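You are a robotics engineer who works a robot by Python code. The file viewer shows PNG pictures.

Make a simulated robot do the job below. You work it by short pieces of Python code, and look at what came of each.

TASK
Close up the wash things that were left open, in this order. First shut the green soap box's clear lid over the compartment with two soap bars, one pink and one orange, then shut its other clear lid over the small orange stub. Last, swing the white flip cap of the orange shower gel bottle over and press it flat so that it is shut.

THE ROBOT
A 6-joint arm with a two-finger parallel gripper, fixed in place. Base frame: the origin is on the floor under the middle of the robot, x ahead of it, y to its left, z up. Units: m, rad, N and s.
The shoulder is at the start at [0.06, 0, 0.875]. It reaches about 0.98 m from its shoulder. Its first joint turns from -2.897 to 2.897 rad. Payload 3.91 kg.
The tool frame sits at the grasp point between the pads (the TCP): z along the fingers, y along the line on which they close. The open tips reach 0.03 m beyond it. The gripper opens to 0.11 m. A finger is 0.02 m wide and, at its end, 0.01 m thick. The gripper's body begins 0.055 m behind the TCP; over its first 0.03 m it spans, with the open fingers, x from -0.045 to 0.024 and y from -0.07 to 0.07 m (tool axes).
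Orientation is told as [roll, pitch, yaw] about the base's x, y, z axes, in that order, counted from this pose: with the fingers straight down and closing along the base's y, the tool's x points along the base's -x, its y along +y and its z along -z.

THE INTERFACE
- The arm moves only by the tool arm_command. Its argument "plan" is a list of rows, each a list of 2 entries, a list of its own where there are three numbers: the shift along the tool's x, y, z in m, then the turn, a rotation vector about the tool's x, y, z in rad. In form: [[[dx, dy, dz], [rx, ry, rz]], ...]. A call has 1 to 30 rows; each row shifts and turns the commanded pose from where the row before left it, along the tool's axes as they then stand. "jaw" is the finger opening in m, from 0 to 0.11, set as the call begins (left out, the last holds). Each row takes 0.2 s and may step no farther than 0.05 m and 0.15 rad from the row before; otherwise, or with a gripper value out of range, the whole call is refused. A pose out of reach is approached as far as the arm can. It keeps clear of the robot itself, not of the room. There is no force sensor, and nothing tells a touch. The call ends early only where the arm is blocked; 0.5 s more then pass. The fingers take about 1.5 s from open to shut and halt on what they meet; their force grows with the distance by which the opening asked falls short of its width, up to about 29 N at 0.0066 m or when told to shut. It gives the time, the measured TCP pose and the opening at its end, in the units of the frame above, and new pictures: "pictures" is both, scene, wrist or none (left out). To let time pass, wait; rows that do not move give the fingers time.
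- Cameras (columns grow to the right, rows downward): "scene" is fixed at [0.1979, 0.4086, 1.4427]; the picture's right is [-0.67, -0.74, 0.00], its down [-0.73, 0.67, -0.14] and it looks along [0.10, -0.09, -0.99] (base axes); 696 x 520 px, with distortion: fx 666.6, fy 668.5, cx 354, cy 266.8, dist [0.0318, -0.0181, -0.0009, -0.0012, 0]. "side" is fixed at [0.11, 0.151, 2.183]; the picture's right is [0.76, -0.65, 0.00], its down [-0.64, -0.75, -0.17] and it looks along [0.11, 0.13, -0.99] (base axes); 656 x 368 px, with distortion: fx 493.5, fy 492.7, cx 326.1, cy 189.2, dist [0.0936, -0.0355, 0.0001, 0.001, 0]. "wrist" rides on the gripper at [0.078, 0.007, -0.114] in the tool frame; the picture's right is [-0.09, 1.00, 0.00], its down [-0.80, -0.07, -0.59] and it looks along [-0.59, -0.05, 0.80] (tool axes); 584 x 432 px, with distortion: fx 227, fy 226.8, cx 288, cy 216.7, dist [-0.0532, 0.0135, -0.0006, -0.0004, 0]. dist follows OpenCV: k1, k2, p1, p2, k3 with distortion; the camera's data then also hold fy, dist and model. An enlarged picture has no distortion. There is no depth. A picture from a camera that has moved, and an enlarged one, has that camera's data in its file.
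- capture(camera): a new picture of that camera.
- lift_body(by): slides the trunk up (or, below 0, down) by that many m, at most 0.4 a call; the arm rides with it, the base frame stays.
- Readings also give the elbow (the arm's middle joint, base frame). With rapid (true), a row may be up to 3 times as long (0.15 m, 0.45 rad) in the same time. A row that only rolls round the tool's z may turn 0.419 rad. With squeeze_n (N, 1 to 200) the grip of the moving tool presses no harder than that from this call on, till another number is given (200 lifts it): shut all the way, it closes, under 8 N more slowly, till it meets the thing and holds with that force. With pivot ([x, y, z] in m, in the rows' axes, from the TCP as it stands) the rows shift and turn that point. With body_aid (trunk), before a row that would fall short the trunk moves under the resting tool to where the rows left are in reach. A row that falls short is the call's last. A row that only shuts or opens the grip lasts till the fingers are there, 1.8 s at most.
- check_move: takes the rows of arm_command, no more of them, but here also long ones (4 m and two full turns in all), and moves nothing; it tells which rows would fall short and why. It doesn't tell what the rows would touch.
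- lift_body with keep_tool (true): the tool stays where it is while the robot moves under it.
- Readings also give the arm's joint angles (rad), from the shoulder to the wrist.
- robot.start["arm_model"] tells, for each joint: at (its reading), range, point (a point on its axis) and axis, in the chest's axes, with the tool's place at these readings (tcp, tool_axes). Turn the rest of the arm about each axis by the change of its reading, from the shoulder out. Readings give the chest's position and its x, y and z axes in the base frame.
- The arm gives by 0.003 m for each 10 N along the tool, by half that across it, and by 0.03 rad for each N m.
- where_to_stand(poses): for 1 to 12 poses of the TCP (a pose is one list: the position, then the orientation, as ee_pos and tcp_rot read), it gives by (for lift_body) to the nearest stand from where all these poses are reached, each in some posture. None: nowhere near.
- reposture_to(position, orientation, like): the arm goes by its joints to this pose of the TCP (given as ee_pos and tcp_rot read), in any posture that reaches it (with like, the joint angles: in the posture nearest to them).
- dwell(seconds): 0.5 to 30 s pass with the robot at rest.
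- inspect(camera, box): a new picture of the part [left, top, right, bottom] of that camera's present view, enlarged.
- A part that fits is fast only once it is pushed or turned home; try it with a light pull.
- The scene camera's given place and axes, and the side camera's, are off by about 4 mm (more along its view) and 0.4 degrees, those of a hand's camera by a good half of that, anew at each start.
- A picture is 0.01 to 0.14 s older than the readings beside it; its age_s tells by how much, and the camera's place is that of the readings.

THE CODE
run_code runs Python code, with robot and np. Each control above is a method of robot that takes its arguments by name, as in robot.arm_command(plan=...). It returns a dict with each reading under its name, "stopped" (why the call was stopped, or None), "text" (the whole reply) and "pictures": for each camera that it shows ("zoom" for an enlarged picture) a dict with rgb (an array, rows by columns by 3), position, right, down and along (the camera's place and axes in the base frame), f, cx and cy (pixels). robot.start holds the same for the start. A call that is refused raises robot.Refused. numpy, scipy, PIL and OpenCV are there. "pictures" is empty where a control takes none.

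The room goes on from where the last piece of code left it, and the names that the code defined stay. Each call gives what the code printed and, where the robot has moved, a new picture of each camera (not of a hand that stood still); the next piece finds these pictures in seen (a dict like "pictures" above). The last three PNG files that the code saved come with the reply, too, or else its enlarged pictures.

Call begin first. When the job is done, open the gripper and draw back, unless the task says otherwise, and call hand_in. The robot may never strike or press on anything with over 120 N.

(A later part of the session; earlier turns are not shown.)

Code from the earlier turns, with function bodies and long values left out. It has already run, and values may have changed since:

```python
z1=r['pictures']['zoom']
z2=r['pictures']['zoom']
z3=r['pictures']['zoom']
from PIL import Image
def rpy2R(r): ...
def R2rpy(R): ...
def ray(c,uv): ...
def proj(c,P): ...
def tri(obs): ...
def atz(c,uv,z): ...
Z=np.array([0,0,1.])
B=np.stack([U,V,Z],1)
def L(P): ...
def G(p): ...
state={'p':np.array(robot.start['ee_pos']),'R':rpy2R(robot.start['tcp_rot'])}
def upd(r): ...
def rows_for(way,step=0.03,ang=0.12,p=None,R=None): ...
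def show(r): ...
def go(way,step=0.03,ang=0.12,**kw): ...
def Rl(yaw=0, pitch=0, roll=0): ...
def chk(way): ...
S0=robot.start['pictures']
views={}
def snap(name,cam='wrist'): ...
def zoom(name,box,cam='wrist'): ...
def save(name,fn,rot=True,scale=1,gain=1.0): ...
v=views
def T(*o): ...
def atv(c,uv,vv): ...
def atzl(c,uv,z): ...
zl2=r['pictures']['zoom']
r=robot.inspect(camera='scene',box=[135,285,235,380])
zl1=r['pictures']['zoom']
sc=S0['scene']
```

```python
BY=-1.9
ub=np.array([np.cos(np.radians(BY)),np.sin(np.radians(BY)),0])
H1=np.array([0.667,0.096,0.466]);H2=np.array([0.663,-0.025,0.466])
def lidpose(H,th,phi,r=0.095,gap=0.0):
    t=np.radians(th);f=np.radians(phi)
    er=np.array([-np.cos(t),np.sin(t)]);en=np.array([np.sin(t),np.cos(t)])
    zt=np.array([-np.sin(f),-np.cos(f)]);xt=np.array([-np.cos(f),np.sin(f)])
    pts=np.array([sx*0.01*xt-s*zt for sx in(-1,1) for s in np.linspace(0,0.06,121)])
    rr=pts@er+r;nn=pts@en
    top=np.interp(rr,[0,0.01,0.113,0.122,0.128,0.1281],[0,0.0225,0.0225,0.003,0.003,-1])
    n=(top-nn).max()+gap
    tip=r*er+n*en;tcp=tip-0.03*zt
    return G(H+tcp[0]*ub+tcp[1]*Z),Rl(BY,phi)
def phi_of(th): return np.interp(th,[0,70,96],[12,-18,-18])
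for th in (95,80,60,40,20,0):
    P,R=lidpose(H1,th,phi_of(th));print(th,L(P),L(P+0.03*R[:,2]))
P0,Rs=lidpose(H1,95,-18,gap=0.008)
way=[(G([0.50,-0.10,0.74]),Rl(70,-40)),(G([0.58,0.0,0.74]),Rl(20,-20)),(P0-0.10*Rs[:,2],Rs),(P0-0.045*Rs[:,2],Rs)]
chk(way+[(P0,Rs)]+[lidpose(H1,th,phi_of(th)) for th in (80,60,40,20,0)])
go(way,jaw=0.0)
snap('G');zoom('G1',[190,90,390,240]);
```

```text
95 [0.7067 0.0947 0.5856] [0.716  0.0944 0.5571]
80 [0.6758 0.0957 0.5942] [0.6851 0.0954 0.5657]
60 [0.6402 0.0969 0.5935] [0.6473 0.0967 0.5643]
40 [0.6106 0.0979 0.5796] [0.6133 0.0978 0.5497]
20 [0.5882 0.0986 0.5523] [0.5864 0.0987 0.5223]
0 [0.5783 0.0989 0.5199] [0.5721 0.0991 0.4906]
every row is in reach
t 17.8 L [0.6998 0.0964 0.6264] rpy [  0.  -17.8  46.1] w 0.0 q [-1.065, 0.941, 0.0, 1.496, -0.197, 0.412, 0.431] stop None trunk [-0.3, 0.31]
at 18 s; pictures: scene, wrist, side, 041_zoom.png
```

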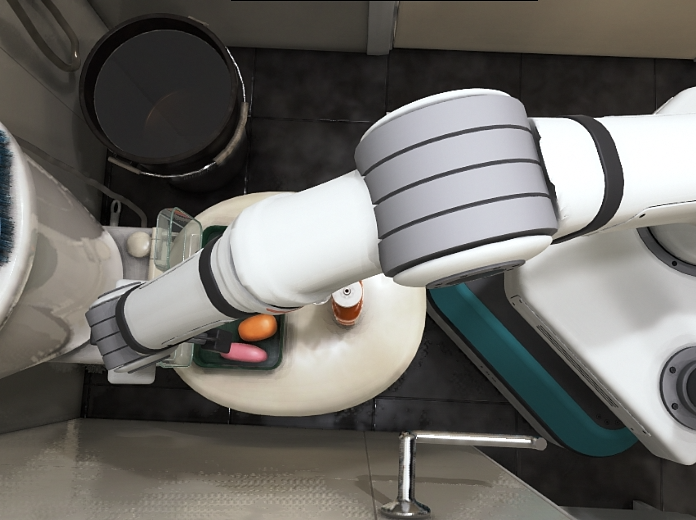

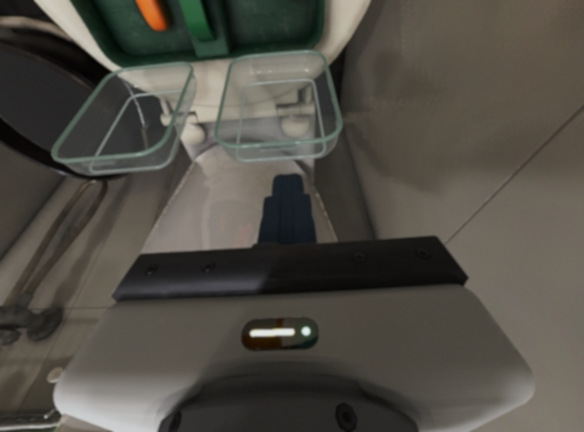

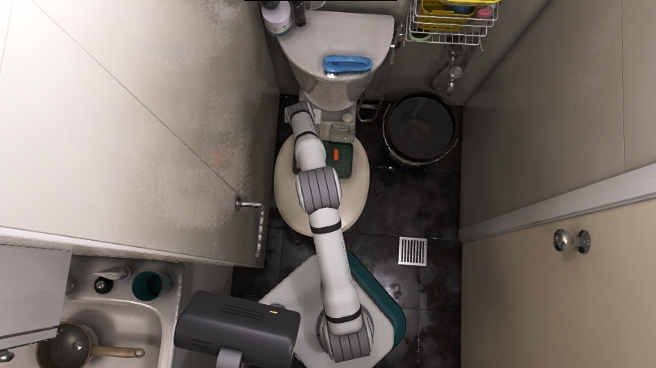

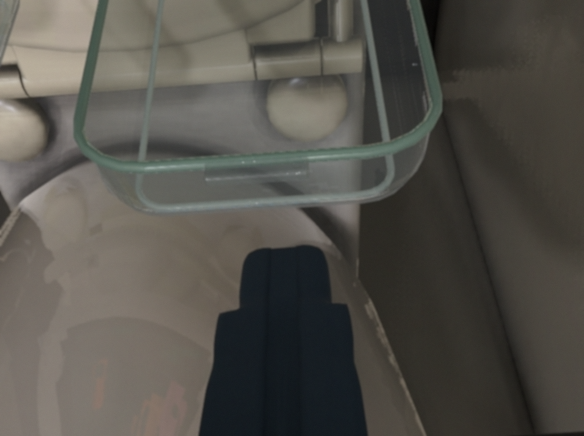

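```python
print(atzl(v['G1'],(260,207),0.578),atzl(v['G1'],(256,160),0.588))
T((v['G1'],(256,167)),(v['E1'],(220,392)))
go([(P0,Rs)],step=0.012)
snap('H');zoom('H1',[190,90,390,240]);
```

```text
[0.7027 0.09   0.578 ] [0.6809 0.0923 0.588 ]
[0.6801 0.0923 0.5908] [0.0005, 0.0005]
t 18.9 L [0.7158 0.0954 0.5856] rpy [ -0.1 -18.2  45.6] w 0.0 q [-1.058, 1.042, 0.0, 1.419, -0.22, 0.38, 0.454] stop None trunk [-0.3, 0.31]
at 19 s; pictures: scene, wrist, side, 045_zoom.png
```

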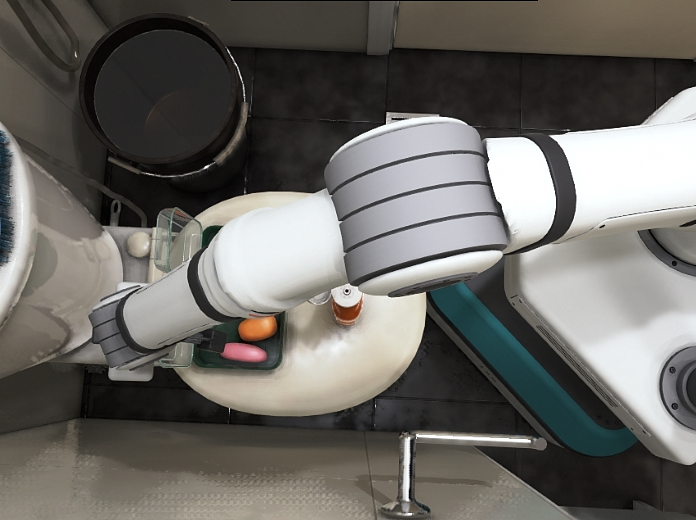

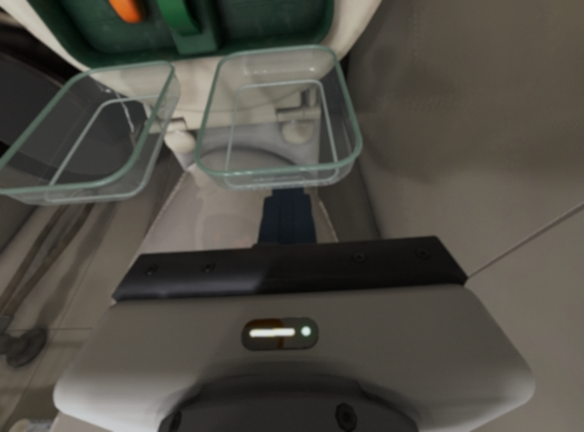

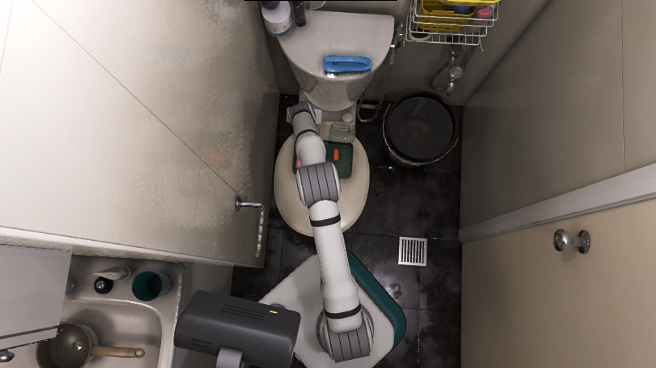

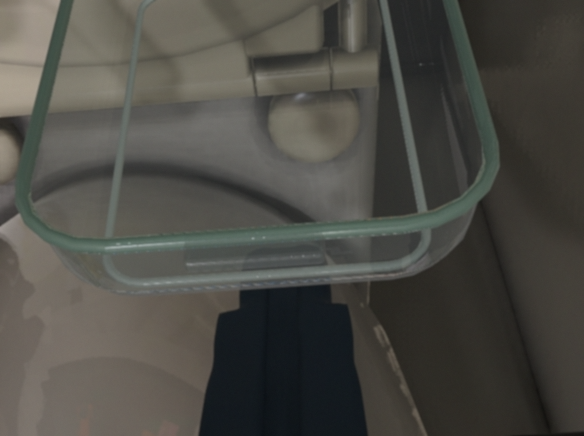

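```python
go([lidpose(H1,th,phi_of(th)) for th in np.arange(95,59,-2.5)],step=0.012)
snap('I');zoom('I1',[170,50,410,230]);
```

```text
t 22.3 L [0.6396 0.097  0.5947] rpy [ -0.1 -13.6  45.9] w 0.0 q [-1.086, 0.92, 0.0, 1.665, -0.208, 0.335, 0.473] stop None trunk [-0.3, 0.31]
at 22 s; pictures: scene, wrist, side, 049_zoom.png
```

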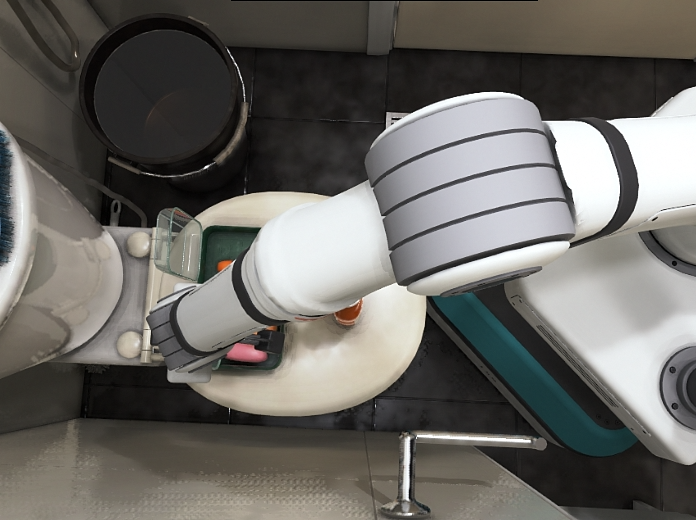

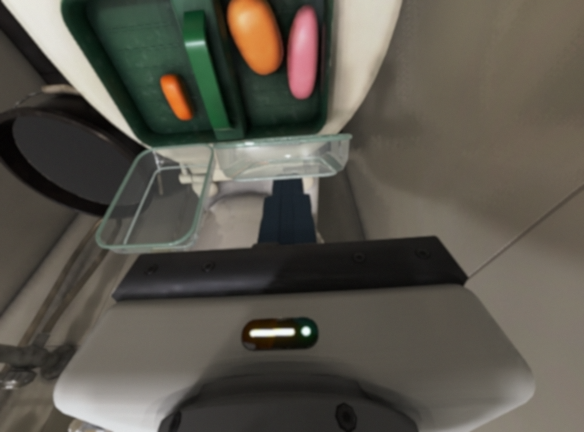

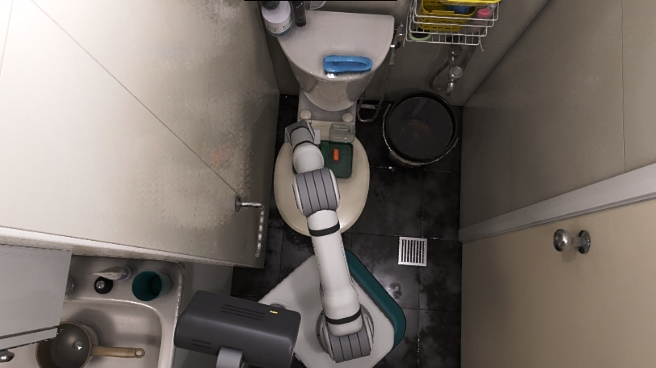

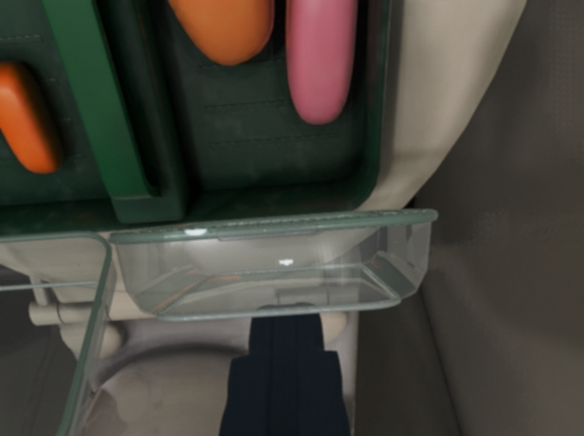

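```python
go([lidpose(H1,th,phi_of(th)) for th in np.arange(58,7,-2.5)],step=0.012)
snap('J');zoom('J1',[170,50,410,230]);
```

```text
t 27.0 L [0.5798 0.0988 0.5304] rpy [ 0.2  8.5 45.7] w 0.0 q [-1.073, 1.07, 0.0, 1.546, 0.07, 0.67, 0.216] stop None trunk [-0.3, 0.31]
at 27 s; pictures: scene, wrist, side, 053_zoom.png
```

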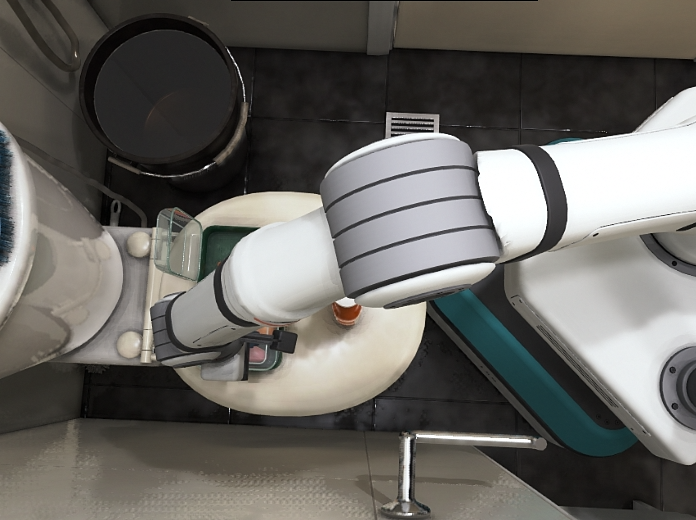

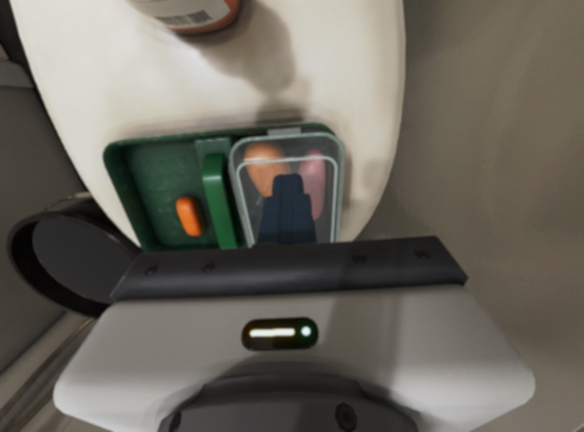

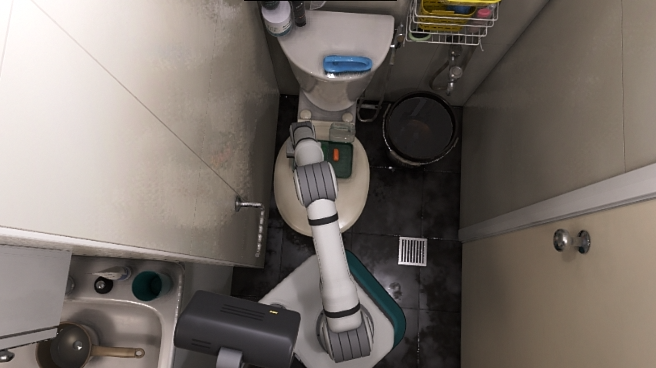

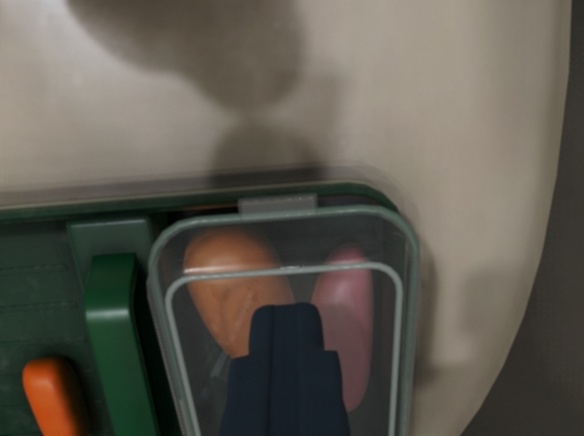

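```python
def nudge(d,n=1,**kw):
    dd=state['R'].T@G(d)/n
    r=robot.arm_command(plan=[[dd.tolist(),[0,0,0]]]*n+[[[0,0,0],[0,0,0]]],**kw);upd(r);return r
z0=state['p'][2];tot=0
for dz in (0.004,0.003,0.002,0.002,0.002,0.002):
    r=nudge([0,0,-dz]);tot+=dz
    print(round(tot,4),L(state['p']),'lag',round(state['p'][2]-(z0-tot),4),np.degrees(r['tcp_rot']).round(1),r['stopped'])
    if state['p'][2]-(z0-tot)>0.003: break
snap('K');zoom('K1',[170,50,410,230]);
```

```text
0.004 [0.5804 0.098  0.5265] lag 0.0001 [ 0.2  8.5 45.7] None
0.007 [0.5805 0.0979 0.5239] lag 0.0005 [ 0.2  8.5 45.7] None
0.009 [0.5796 0.0974 0.522 ] lag 0.0006 [ 0.2  8.5 45.7] None
0.011 [0.5805 0.0974 0.5187] lag -0.0007 [ 0.2  8.5 45.7] None
0.013 [0.5806 0.0982 0.5186] lag 0.0012 [ 0.2  8.5 45.7] None
0.015 [0.5816 0.0999 0.516 ] lag 0.0006 [ 0.2  8.5 45.7] None
at 30 s; pictures: scene, wrist, side, 062_zoom.png
```

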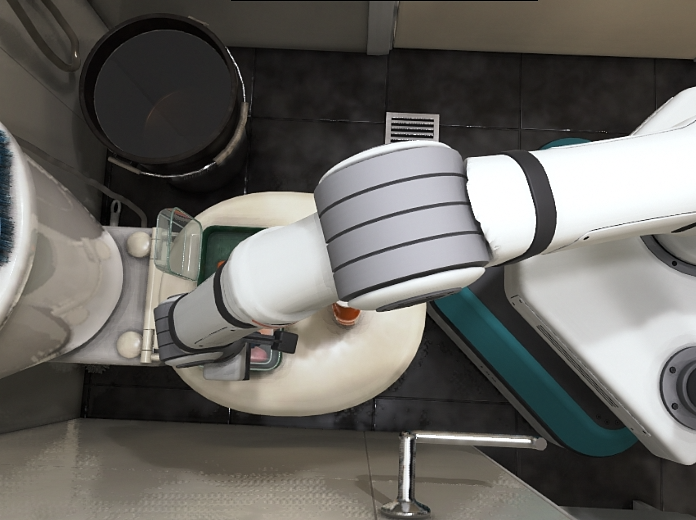

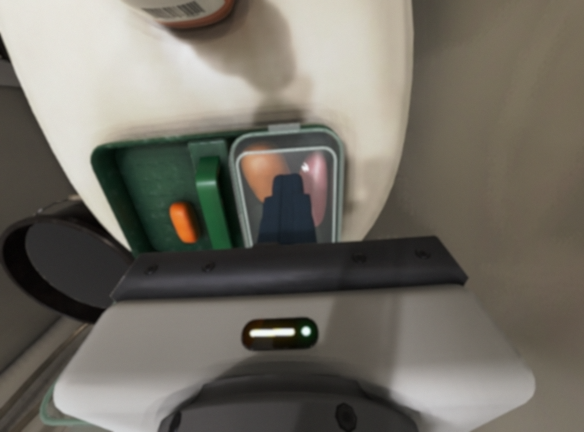

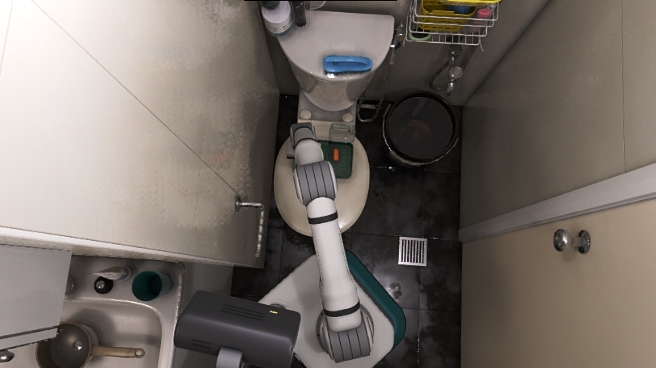

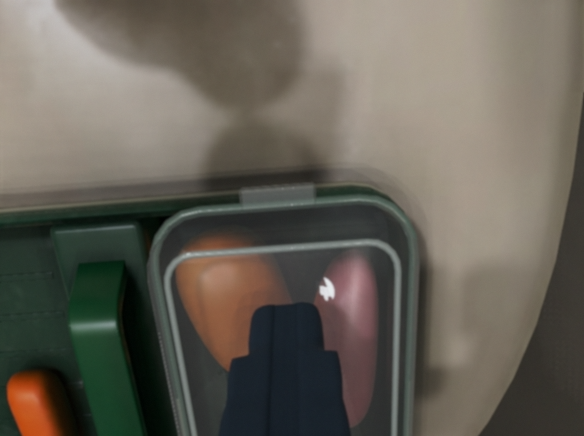

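```python
ims=[]
for dz in (0.002,0.002,0.002,0.002):
    r=nudge([0,0,-dz]);tot+=dz
    print(round(tot,4),L(state['p']),'lag',round(state['p'][2]-(z0-tot),4),np.degrees(r['tcp_rot']).round(1),r['stopped'],r['joint angles'])
    ims.append(zoom('k',[220,105,360,210])['rgb'])
    if state['p'][2]-(z0-tot)>0.0035: break
Image.fromarray(np.hstack(ims)).save('k.png')
```

```text
0.017 [0.5816 0.0999 0.5159] lag 0.0025 [ 0.2  8.5 45.7] None [-1.073, 1.1, 0.0, 1.531, 0.072, 0.654, 0.215]
0.019 [0.5816 0.0999 0.5158] lag 0.0044 [ 0.2  8.5 45.7] None [-1.073, 1.101, 0.0, 1.529, 0.072, 0.654, 0.215]
at 31 s; pictures: scene, wrist, side, k.png
```

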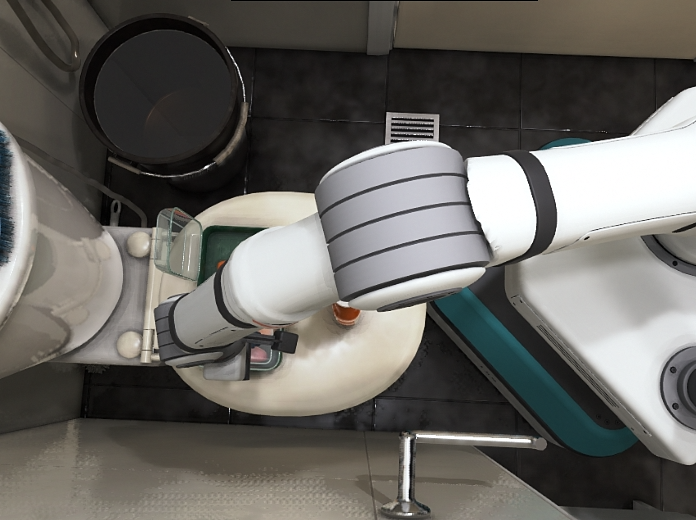

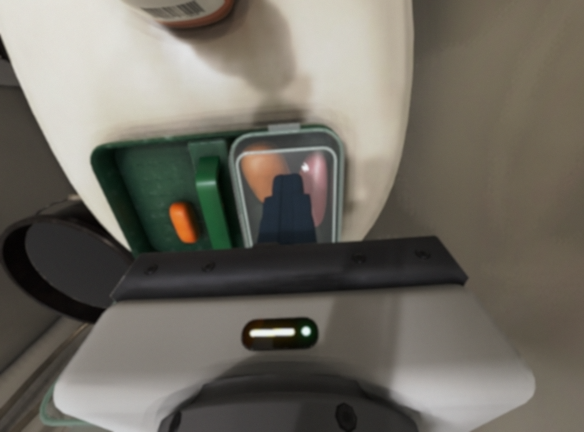

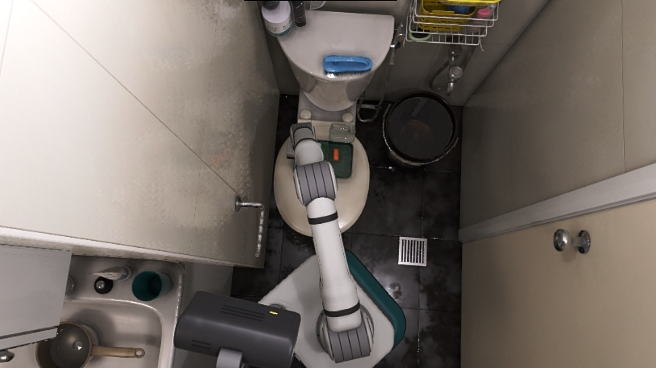

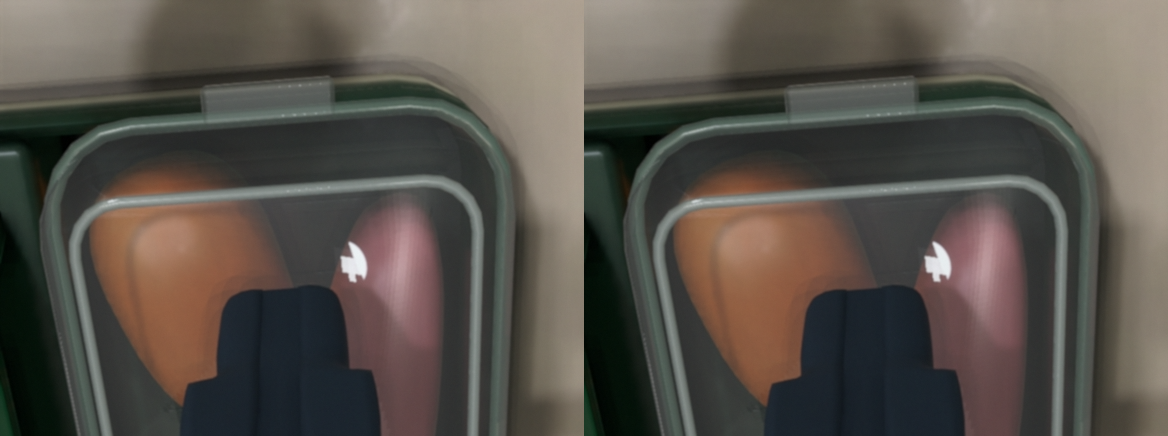

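```python
nudge([0,0,0.02],n=3)
snap('L');zoom('L1',[220,105,360,210])
way=[(G([0.59,0.098,0.70]),Rl(0,5)),(G([0.57,-0.10,0.72]),Rl(50,-25)),(G([0.56,-0.15,0.62]),Rl(90,-55)),(G([0.57,-0.15,0.52]),Rl(90,-65))]
chk(way)
go(way,jaw=0.11)
snap('M');zoom('M1',[200,70,400,220]);
zoom('Ms',[130,190,310,390],'scene');
```

```text
every row is in reach
t 38.0 L [ 0.5713 -0.1504  0.5193] rpy [  0.2 -65.1 137.3] w 0.1101 q [-0.326, 1.375, 0.0, 1.281, 0.937, 1.4, -2.712] stop None trunk [-0.3, 0.31]
at 38 s; pictures: scene, wrist, side, 071_zoom.png, 075_zoom.png, 076_zoom.png
```

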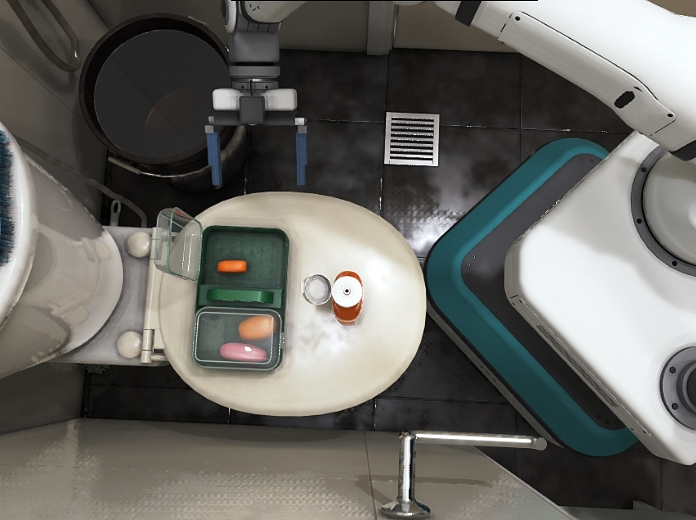

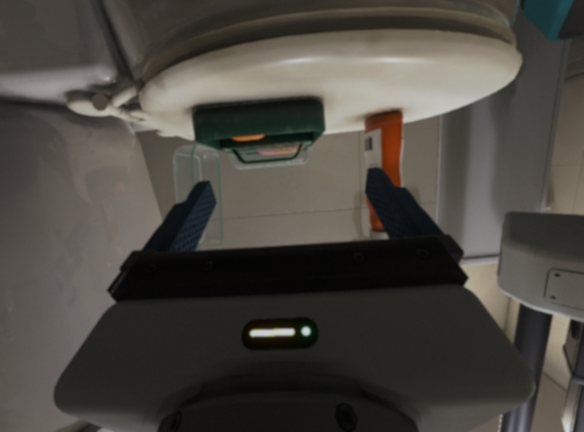

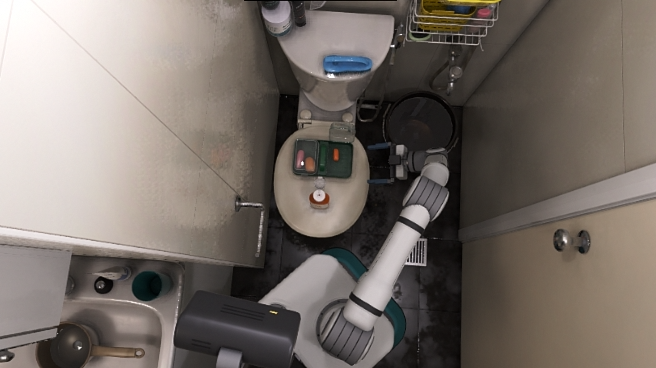

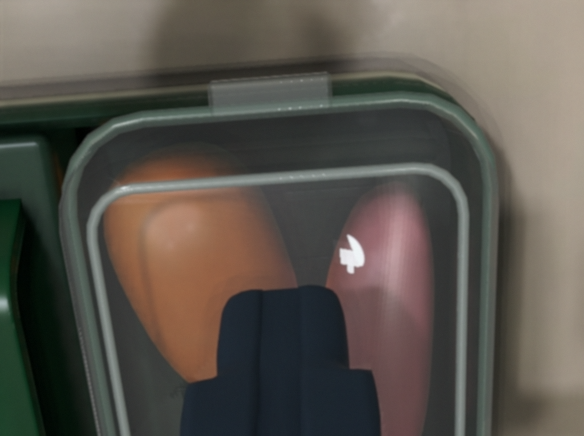

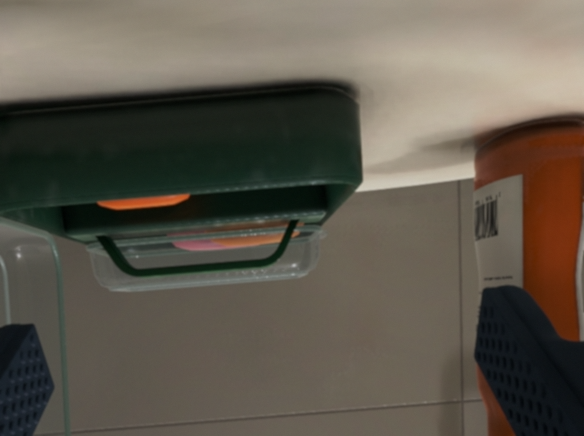

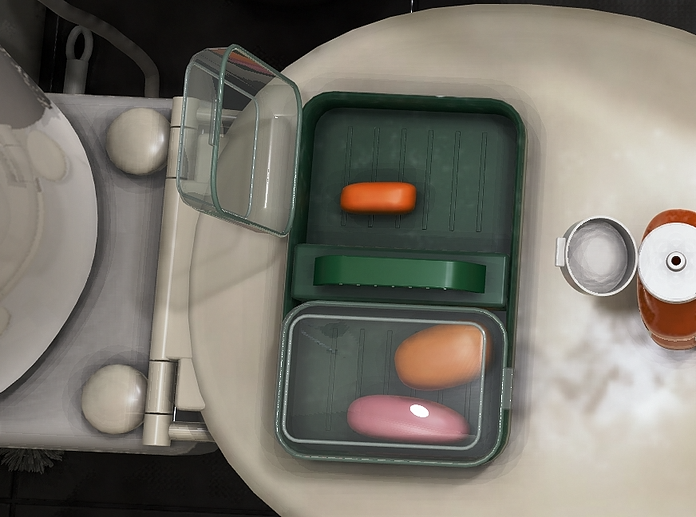

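```python
for n,uv in dict(domeBack=(110,292),domeFront=(303,276),tab=(325,234),rimBack=(88,247)).items(): print(n,atv(v['M1'],uv,0.058))
zoom('M2',[225,125,325,180]);save('M2','m.png',scale=2,gain=1.6)
```

```text
domeBack [0.6547 0.058  0.4887]
domeFront [0.5518 0.058  0.489 ]
tab [0.5391 0.058  0.4688]
rimBack [0.6633 0.058  0.4647]
at 38 s; pictures: m.png
```

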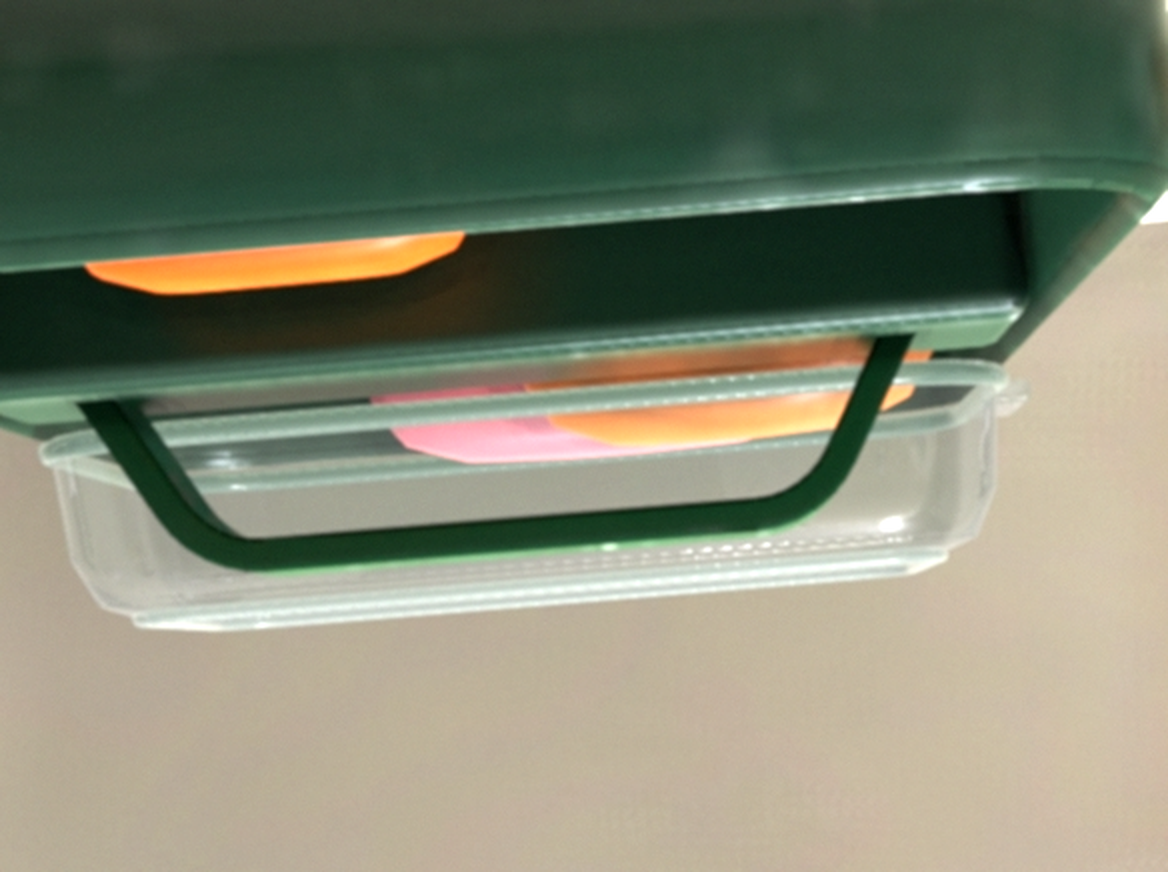

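```python
H2=np.array([0.663,-0.027,0.466])
P0,Rs=lidpose(H2,95,-18,gap=0.009)
way=[(G([0.56,-0.15,0.66]),Rl(85,-50)),(G([0.58,-0.08,0.74]),Rl(30,-25)),(P0-0.10*Rs[:,2],Rs),(P0-0.045*Rs[:,2],Rs)]
chk(way+[(P0,Rs)]+[lidpose(H2,th,phi_of(th)) for th in (80,60,40,20,0)])
go(way,jaw=0.0)
snap('N');zoom('N1',[190,90,390,240]);
```

```text
every row is in reach
t 42.6 L [ 0.6965 -0.0277  0.6277] rpy [  0.1 -18.1  46. ] w 0.0001 q [-0.862, 0.904, 0.0, 1.581, -0.047, 0.342, 0.103] stop None trunk [-0.3, 0.31]
at 43 s; pictures: scene, wrist, side, 082_zoom.png
```

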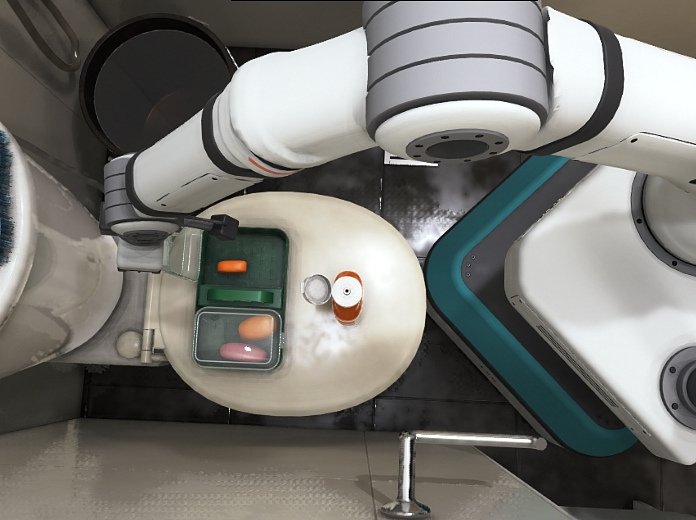

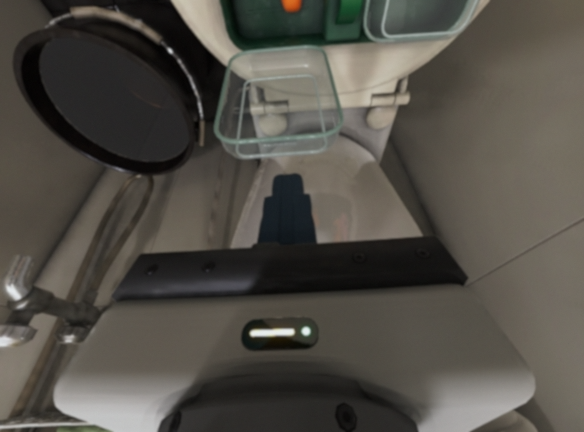

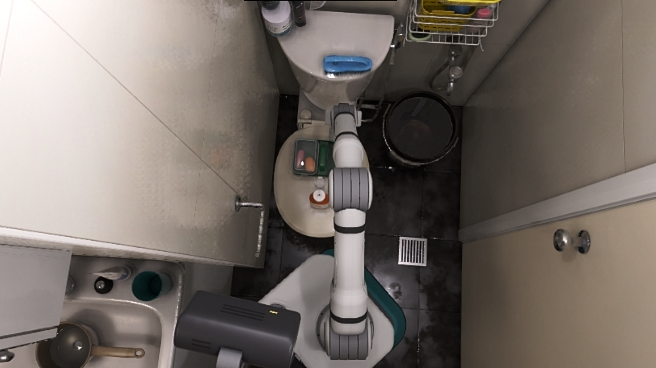

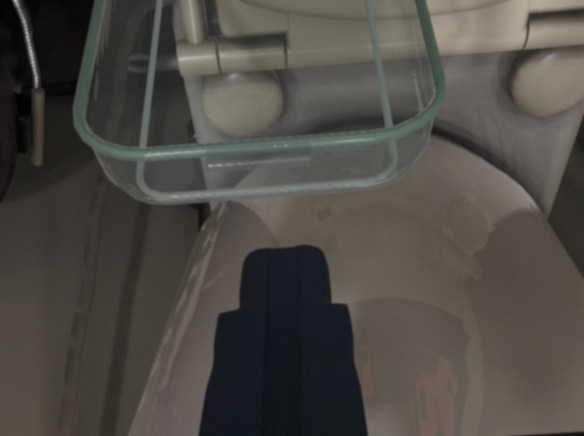

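```python
go([(P0,Rs)],step=0.012)
go([lidpose(H2,th,phi_of(th)) for th in np.arange(95,59,-2.5)],step=0.012)
zoom('O0',[170,50,410,230])
go([lidpose(H2,th,phi_of(th)) for th in np.arange(58,7,-2.5)],step=0.012)
snap('O');zoom('O1',[170,50,410,230]);
```

```text
t 43.9 L [ 0.7114 -0.0266  0.5836] rpy [ -0.3 -18.   45.6] w 0.0001 q [-0.864, 1.012, 0.0, 1.496, -0.086, 0.323, 0.147] stop None trunk [-0.3, 0.31]
t 47.3 L [ 0.6368 -0.0274  0.5944] rpy [  0.  -13.9  45.9] w 0.0001 q [-0.864, 0.885, 0.0, 1.747, -0.056, 0.265, 0.113] stop None trunk [-0.3, 0.31]
t 51.9 L [ 0.575  -0.0236  0.531 ] rpy [ 0.3  8.7 45.4] w 0.0001 q [-0.862, 1.037, 0.0, 1.63, 0.026, 0.625, 0.047] stop None trunk [-0.3, 0.31]
at 52 s; pictures: scene, wrist, side, 086_zoom.png, 089_zoom.png
```

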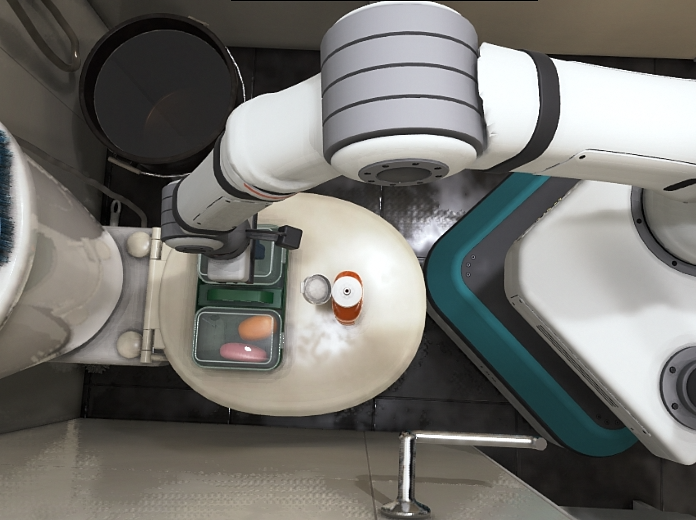

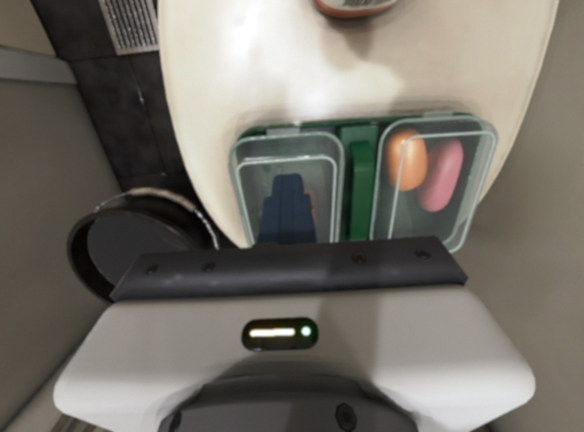

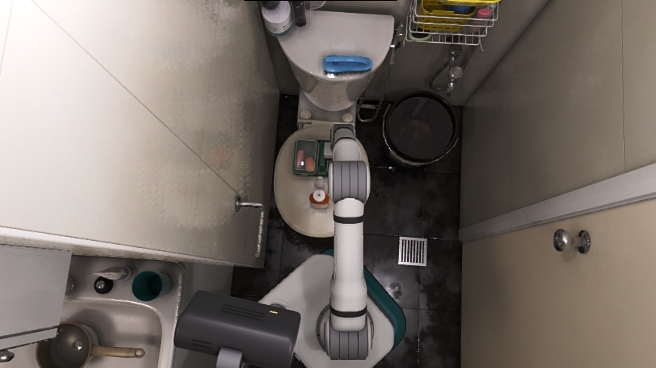

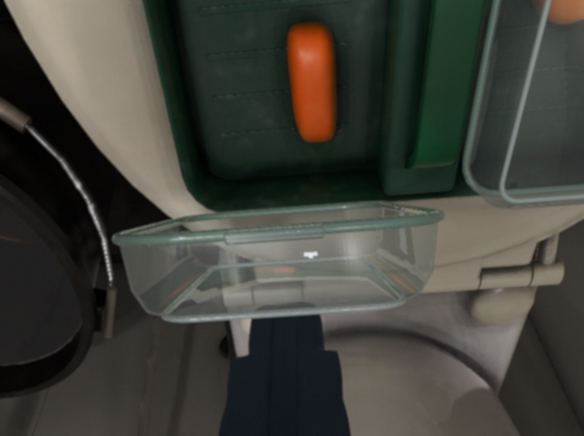

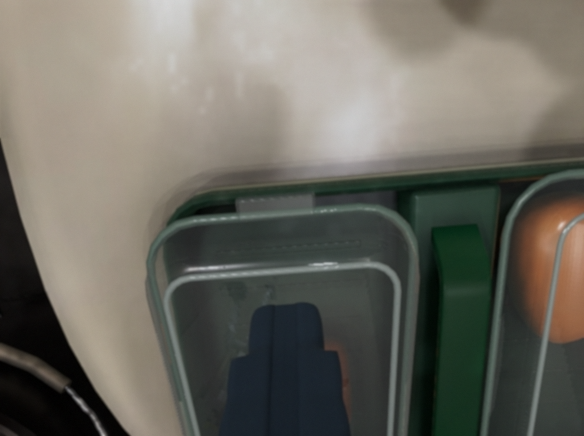

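```python
z0=state['p'][2];tot=0
for dz in (0.005,0.004,0.003,0.002,0.002,0.002,0.002,0.001,0.001):
    r=nudge([0,0,-dz]);tot+=dz
    print(round(tot,4),L(state['p']),'lag',round(state['p'][2]-(z0-tot),4),np.degrees(r['tcp_rot']).round(1),r['stopped'])
    if state['p'][2]-(z0-tot)>0.0038: break
zoom('P1',[220,105,360,210])
nudge([0,0,0.02],n=3)
way=[(G([0.59,-0.025,0.70]),Rl(0,5)),(G([0.57,-0.12,0.72]),Rl(50,-25)),(G([0.56,-0.15,0.62]),Rl(90,-55)),(G([0.57,-0.15,0.52]),Rl(90,-65))]
go(way,jaw=0.11)
snap('Q');zoom('Q1',[185,85,345,205]);
zoom('Qs',[130,190,310,390],'scene');
```

```text
0.005 [ 0.5759 -0.0234  0.5278] lag 0.0018 [ 0.3  8.7 45.4] None
0.009 [ 0.5754 -0.0242  0.5229] lag 0.0009 [ 0.3  8.7 45.4] None
0.012 [ 0.5773 -0.0242  0.5204] lag 0.0014 [ 0.3  8.7 45.4] None
0.014 [ 0.5762 -0.0253  0.5167] lag -0.0003 [ 0.3  8.5 45.4] None
0.016 [ 0.5749 -0.0239  0.5159] lag 0.0009 [ 0.3  8.5 45.4] None
0.018 [ 0.575  -0.0238  0.5155] lag 0.0025 [ 0.3  8.5 45.4] None
0.02 [ 0.575  -0.0239  0.5154] lag 0.0044 [ 0.3  8.5 45.4] None
t 62.6 L [ 0.5696 -0.1504  0.5191] rpy [  0.8 -65.1 137.1] w 0.1095 q [-0.328, 1.374, 0.0, 1.283, 0.932, 1.403, -2.71] stop None trunk [-0.3, 0.31]
at 63 s; pictures: scene, wrist, side, 098_zoom.png, 102_zoom.png, 103_zoom.png
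```

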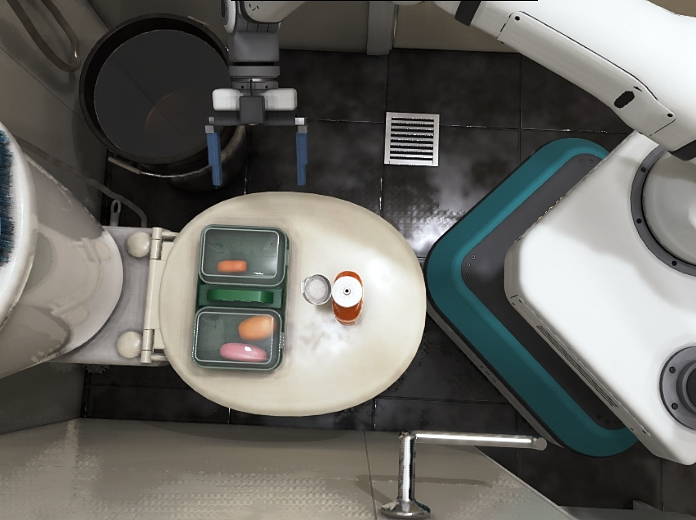

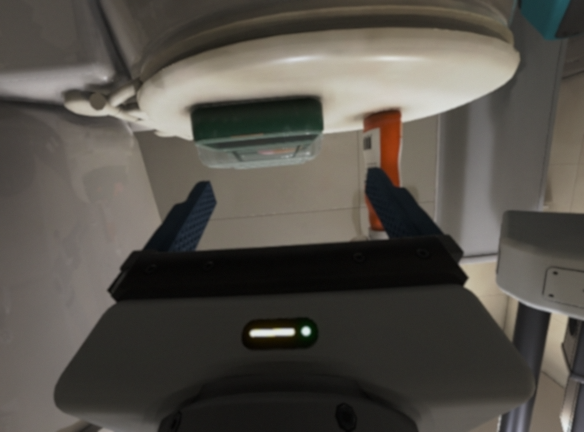

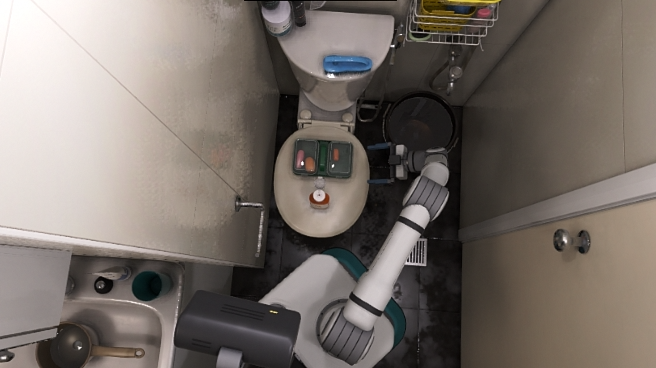

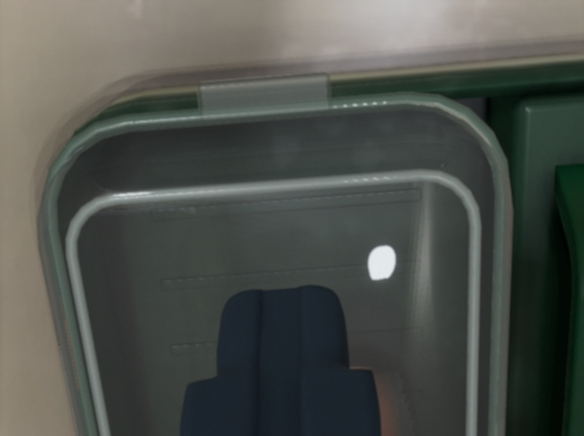

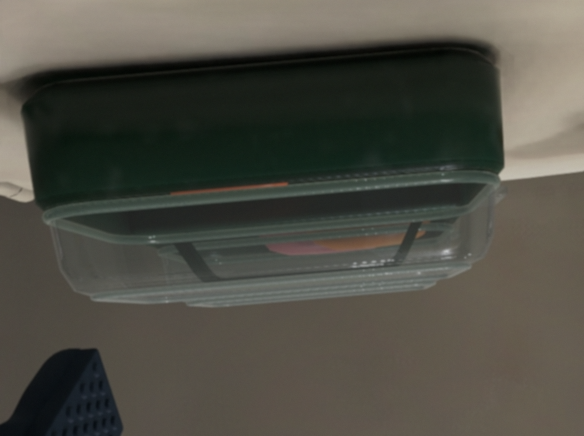

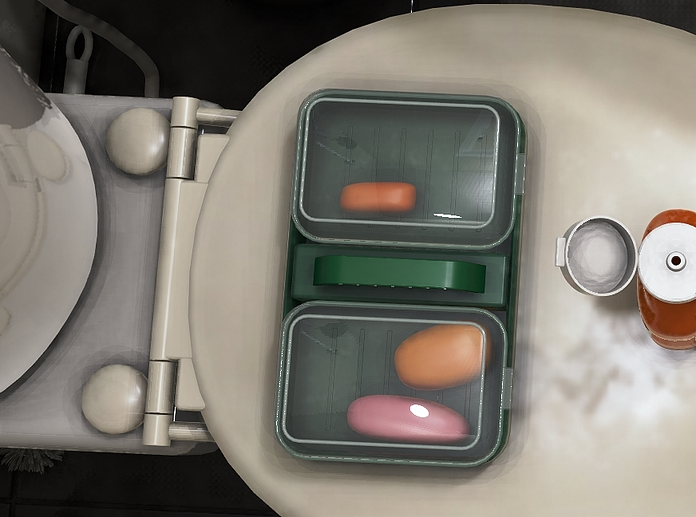

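```python
CY=np.radians(-2.3)
uc=np.array([np.cos(CY),np.sin(CY),0]);vc=np.array([-np.sin(CY),np.cos(CY),0])
HC=np.array([0.4617,0.0418,0.6085])
def cer(th): t=np.radians(th);return -np.cos(t)*uc+np.sin(t)*Z
def cen(th): t=np.radians(th);return np.sin(t)*uc+np.cos(t)*Z
def cappose(th,gap=0.0,over=0.008,tilt=10,r=0.037):
    c=HC+r*cer(th)+0.009*cen(th)
    ctr=c+(0.010+gap)*cen(th-tilt)+(over-0.03)*vc
    x=cer(th-tilt);z=vc;y=np.cross(z,x)
    return G(ctr),B@np.stack([x,y,z],1)
Pw=G([0.52,-0.12,0.64])
way=[(G([0.55,-0.15,0.62]),Rl(90,-70))]+[(Pw,cappose(t)[1]) for t in (-60,0,60,120,149)]+[cappose(149,gap=0.006,over=-0.04)]
chk(way+[cappose(149,gap=0.006)]+[cappose(t) for t in (149,120,90,60,30,10)])
```

```text
every row is in reach
at 63 s; pictures: scene, wrist, side
```

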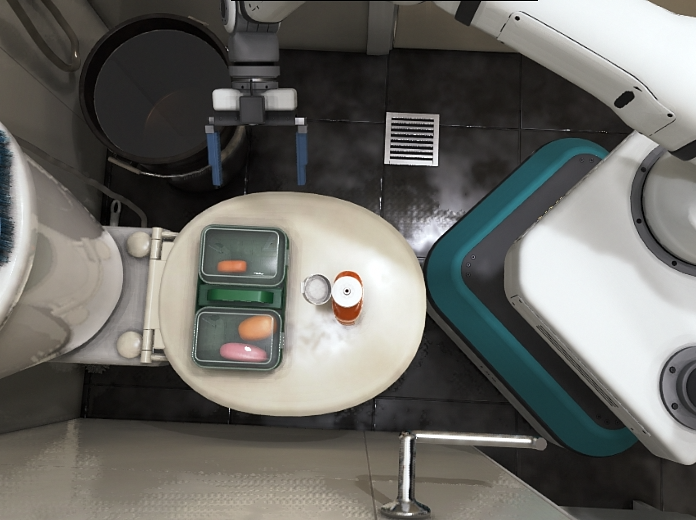

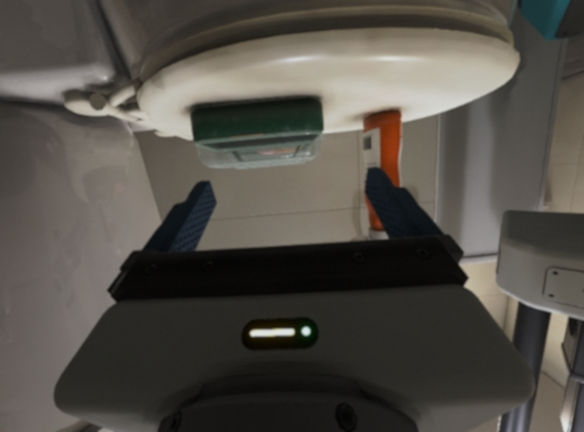

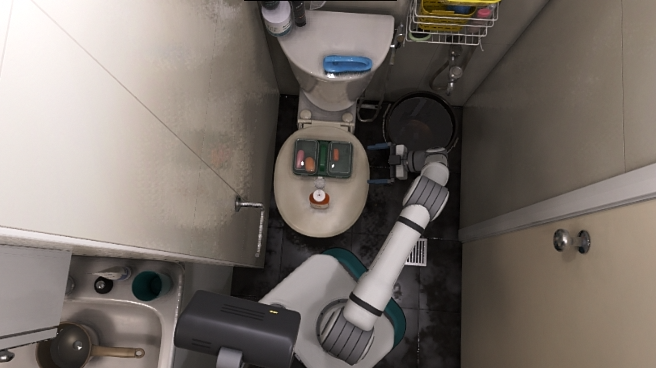

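```python
print(atzl(sc,(500,52),0),atzl(sc,(350,53),0))
go(way[:-1],jaw=0.0)
go(way[-1:],step=0.02)
snap('R');zoom('R1',[210,90,370,210]);zoom('Rs',[275,225,391,312],'scene');
```

```text
[ 0.103  -0.5642  0.    ] [ 0.4447 -0.562   0.    ]
t 71.6 L [ 0.5208 -0.1184  0.6417] rpy [ -89.8   40.8 -134.6] w 0.0 q [-0.297, 1.218, 0.0, 1.58, 1.098, 1.73, 1.162] stop None trunk [-0.3, 0.31]
t 73.2 L [ 0.5053 -0.0317  0.6083] rpy [ -89.8   41.  -134.4] w 0.0 q [-0.433, 1.25, 0.0, 1.709, 1.216, 1.634, 1.026] stop None trunk [-0.3, 0.31]
at 73 s; pictures: scene, wrist, side, 111_zoom.png, 112_zoom.png
```

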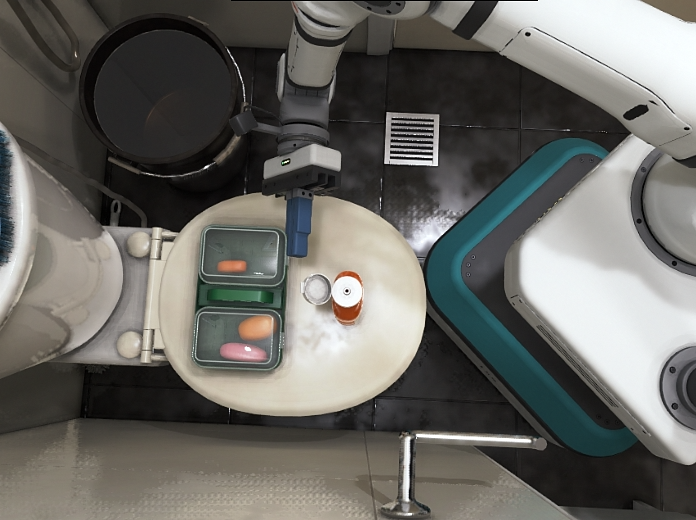

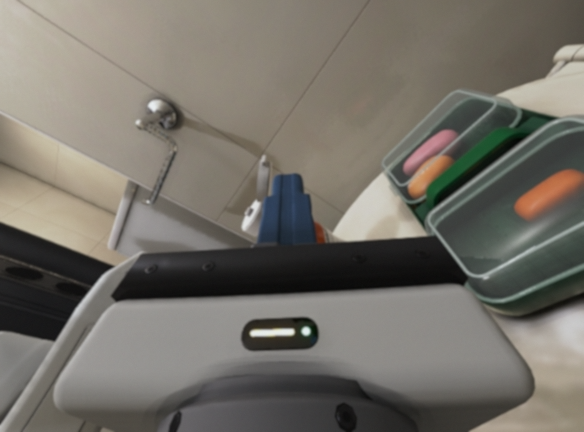

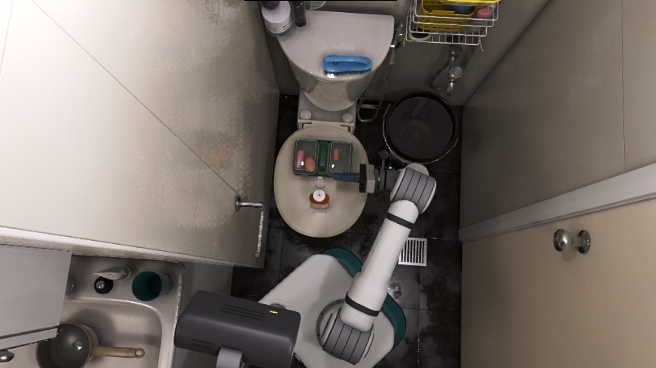

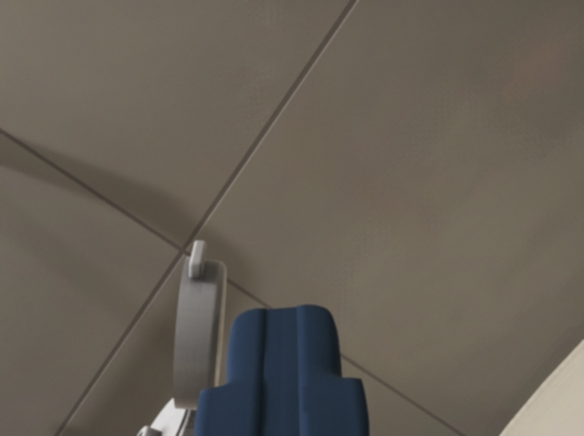

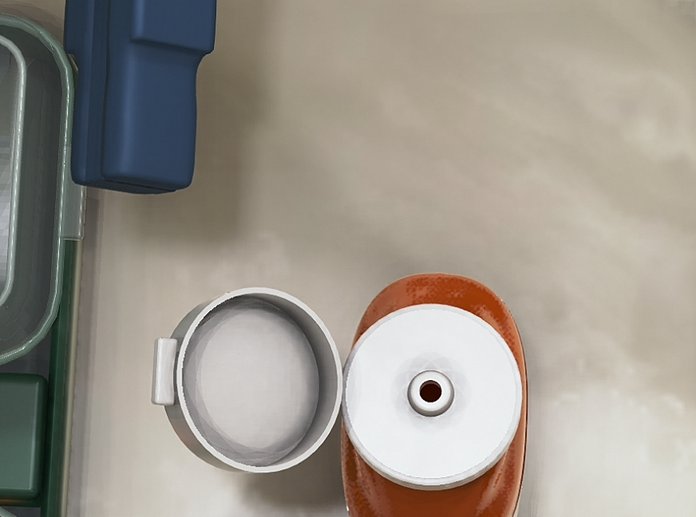

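```python
def nozzle():
    c=zoom('nz',[275,225,391,312],'scene');a=c['rgb'].astype(float)
    m=(a.sum(2)<170)&(a[...,0]>a[...,2]);m[:330]=False;m[450:]=False;m[:,:380]=False;m[:,500:]=False
    ys,xs=np.nonzero(m)
    return (round(xs.mean(),1),round(ys.mean(),1),len(xs)) if len(xs) else None
print(nozzle())
go([cappose(149,gap=0.006,over=0.007)],step=0.008)
print(nozzle())
zoom('S0',[210,90,370,210])
go([cappose(149,gap=0.003,over=0.007)]+[cappose(t,over=0.007) for t in np.arange(149,133,-2.5)],step=0.003)
print(nozzle())
zoom('S1',[210,90,370,210]);
```

```text
(np.float64(430.1), np.float64(391.6), 323)
t 75.1 L [0.5086 0.0173 0.6068] rpy [ -90.2   41.3 -134.9] w 0.0 q [-0.527, 1.244, 0.0, 1.756, 1.312, 1.609, 0.988] stop None trunk [-0.3, 0.31]
(np.float64(430.2), np.float64(391.6), 323)
t 77.1 L [0.5011 0.0171 0.623 ] rpy [ -90.4   55.7 -135.3] w 0.0 q [-0.524, 1.201, 0.0, 1.806, 1.309, 1.609, 0.73] stop None trunk [-0.3, 0.31]
(np.float64(431.5), np.float64(391.8), 324)
at 77 s; pictures: scene, wrist, side, 117_zoom.png, 119_zoom.png, 120_zoom.png
```

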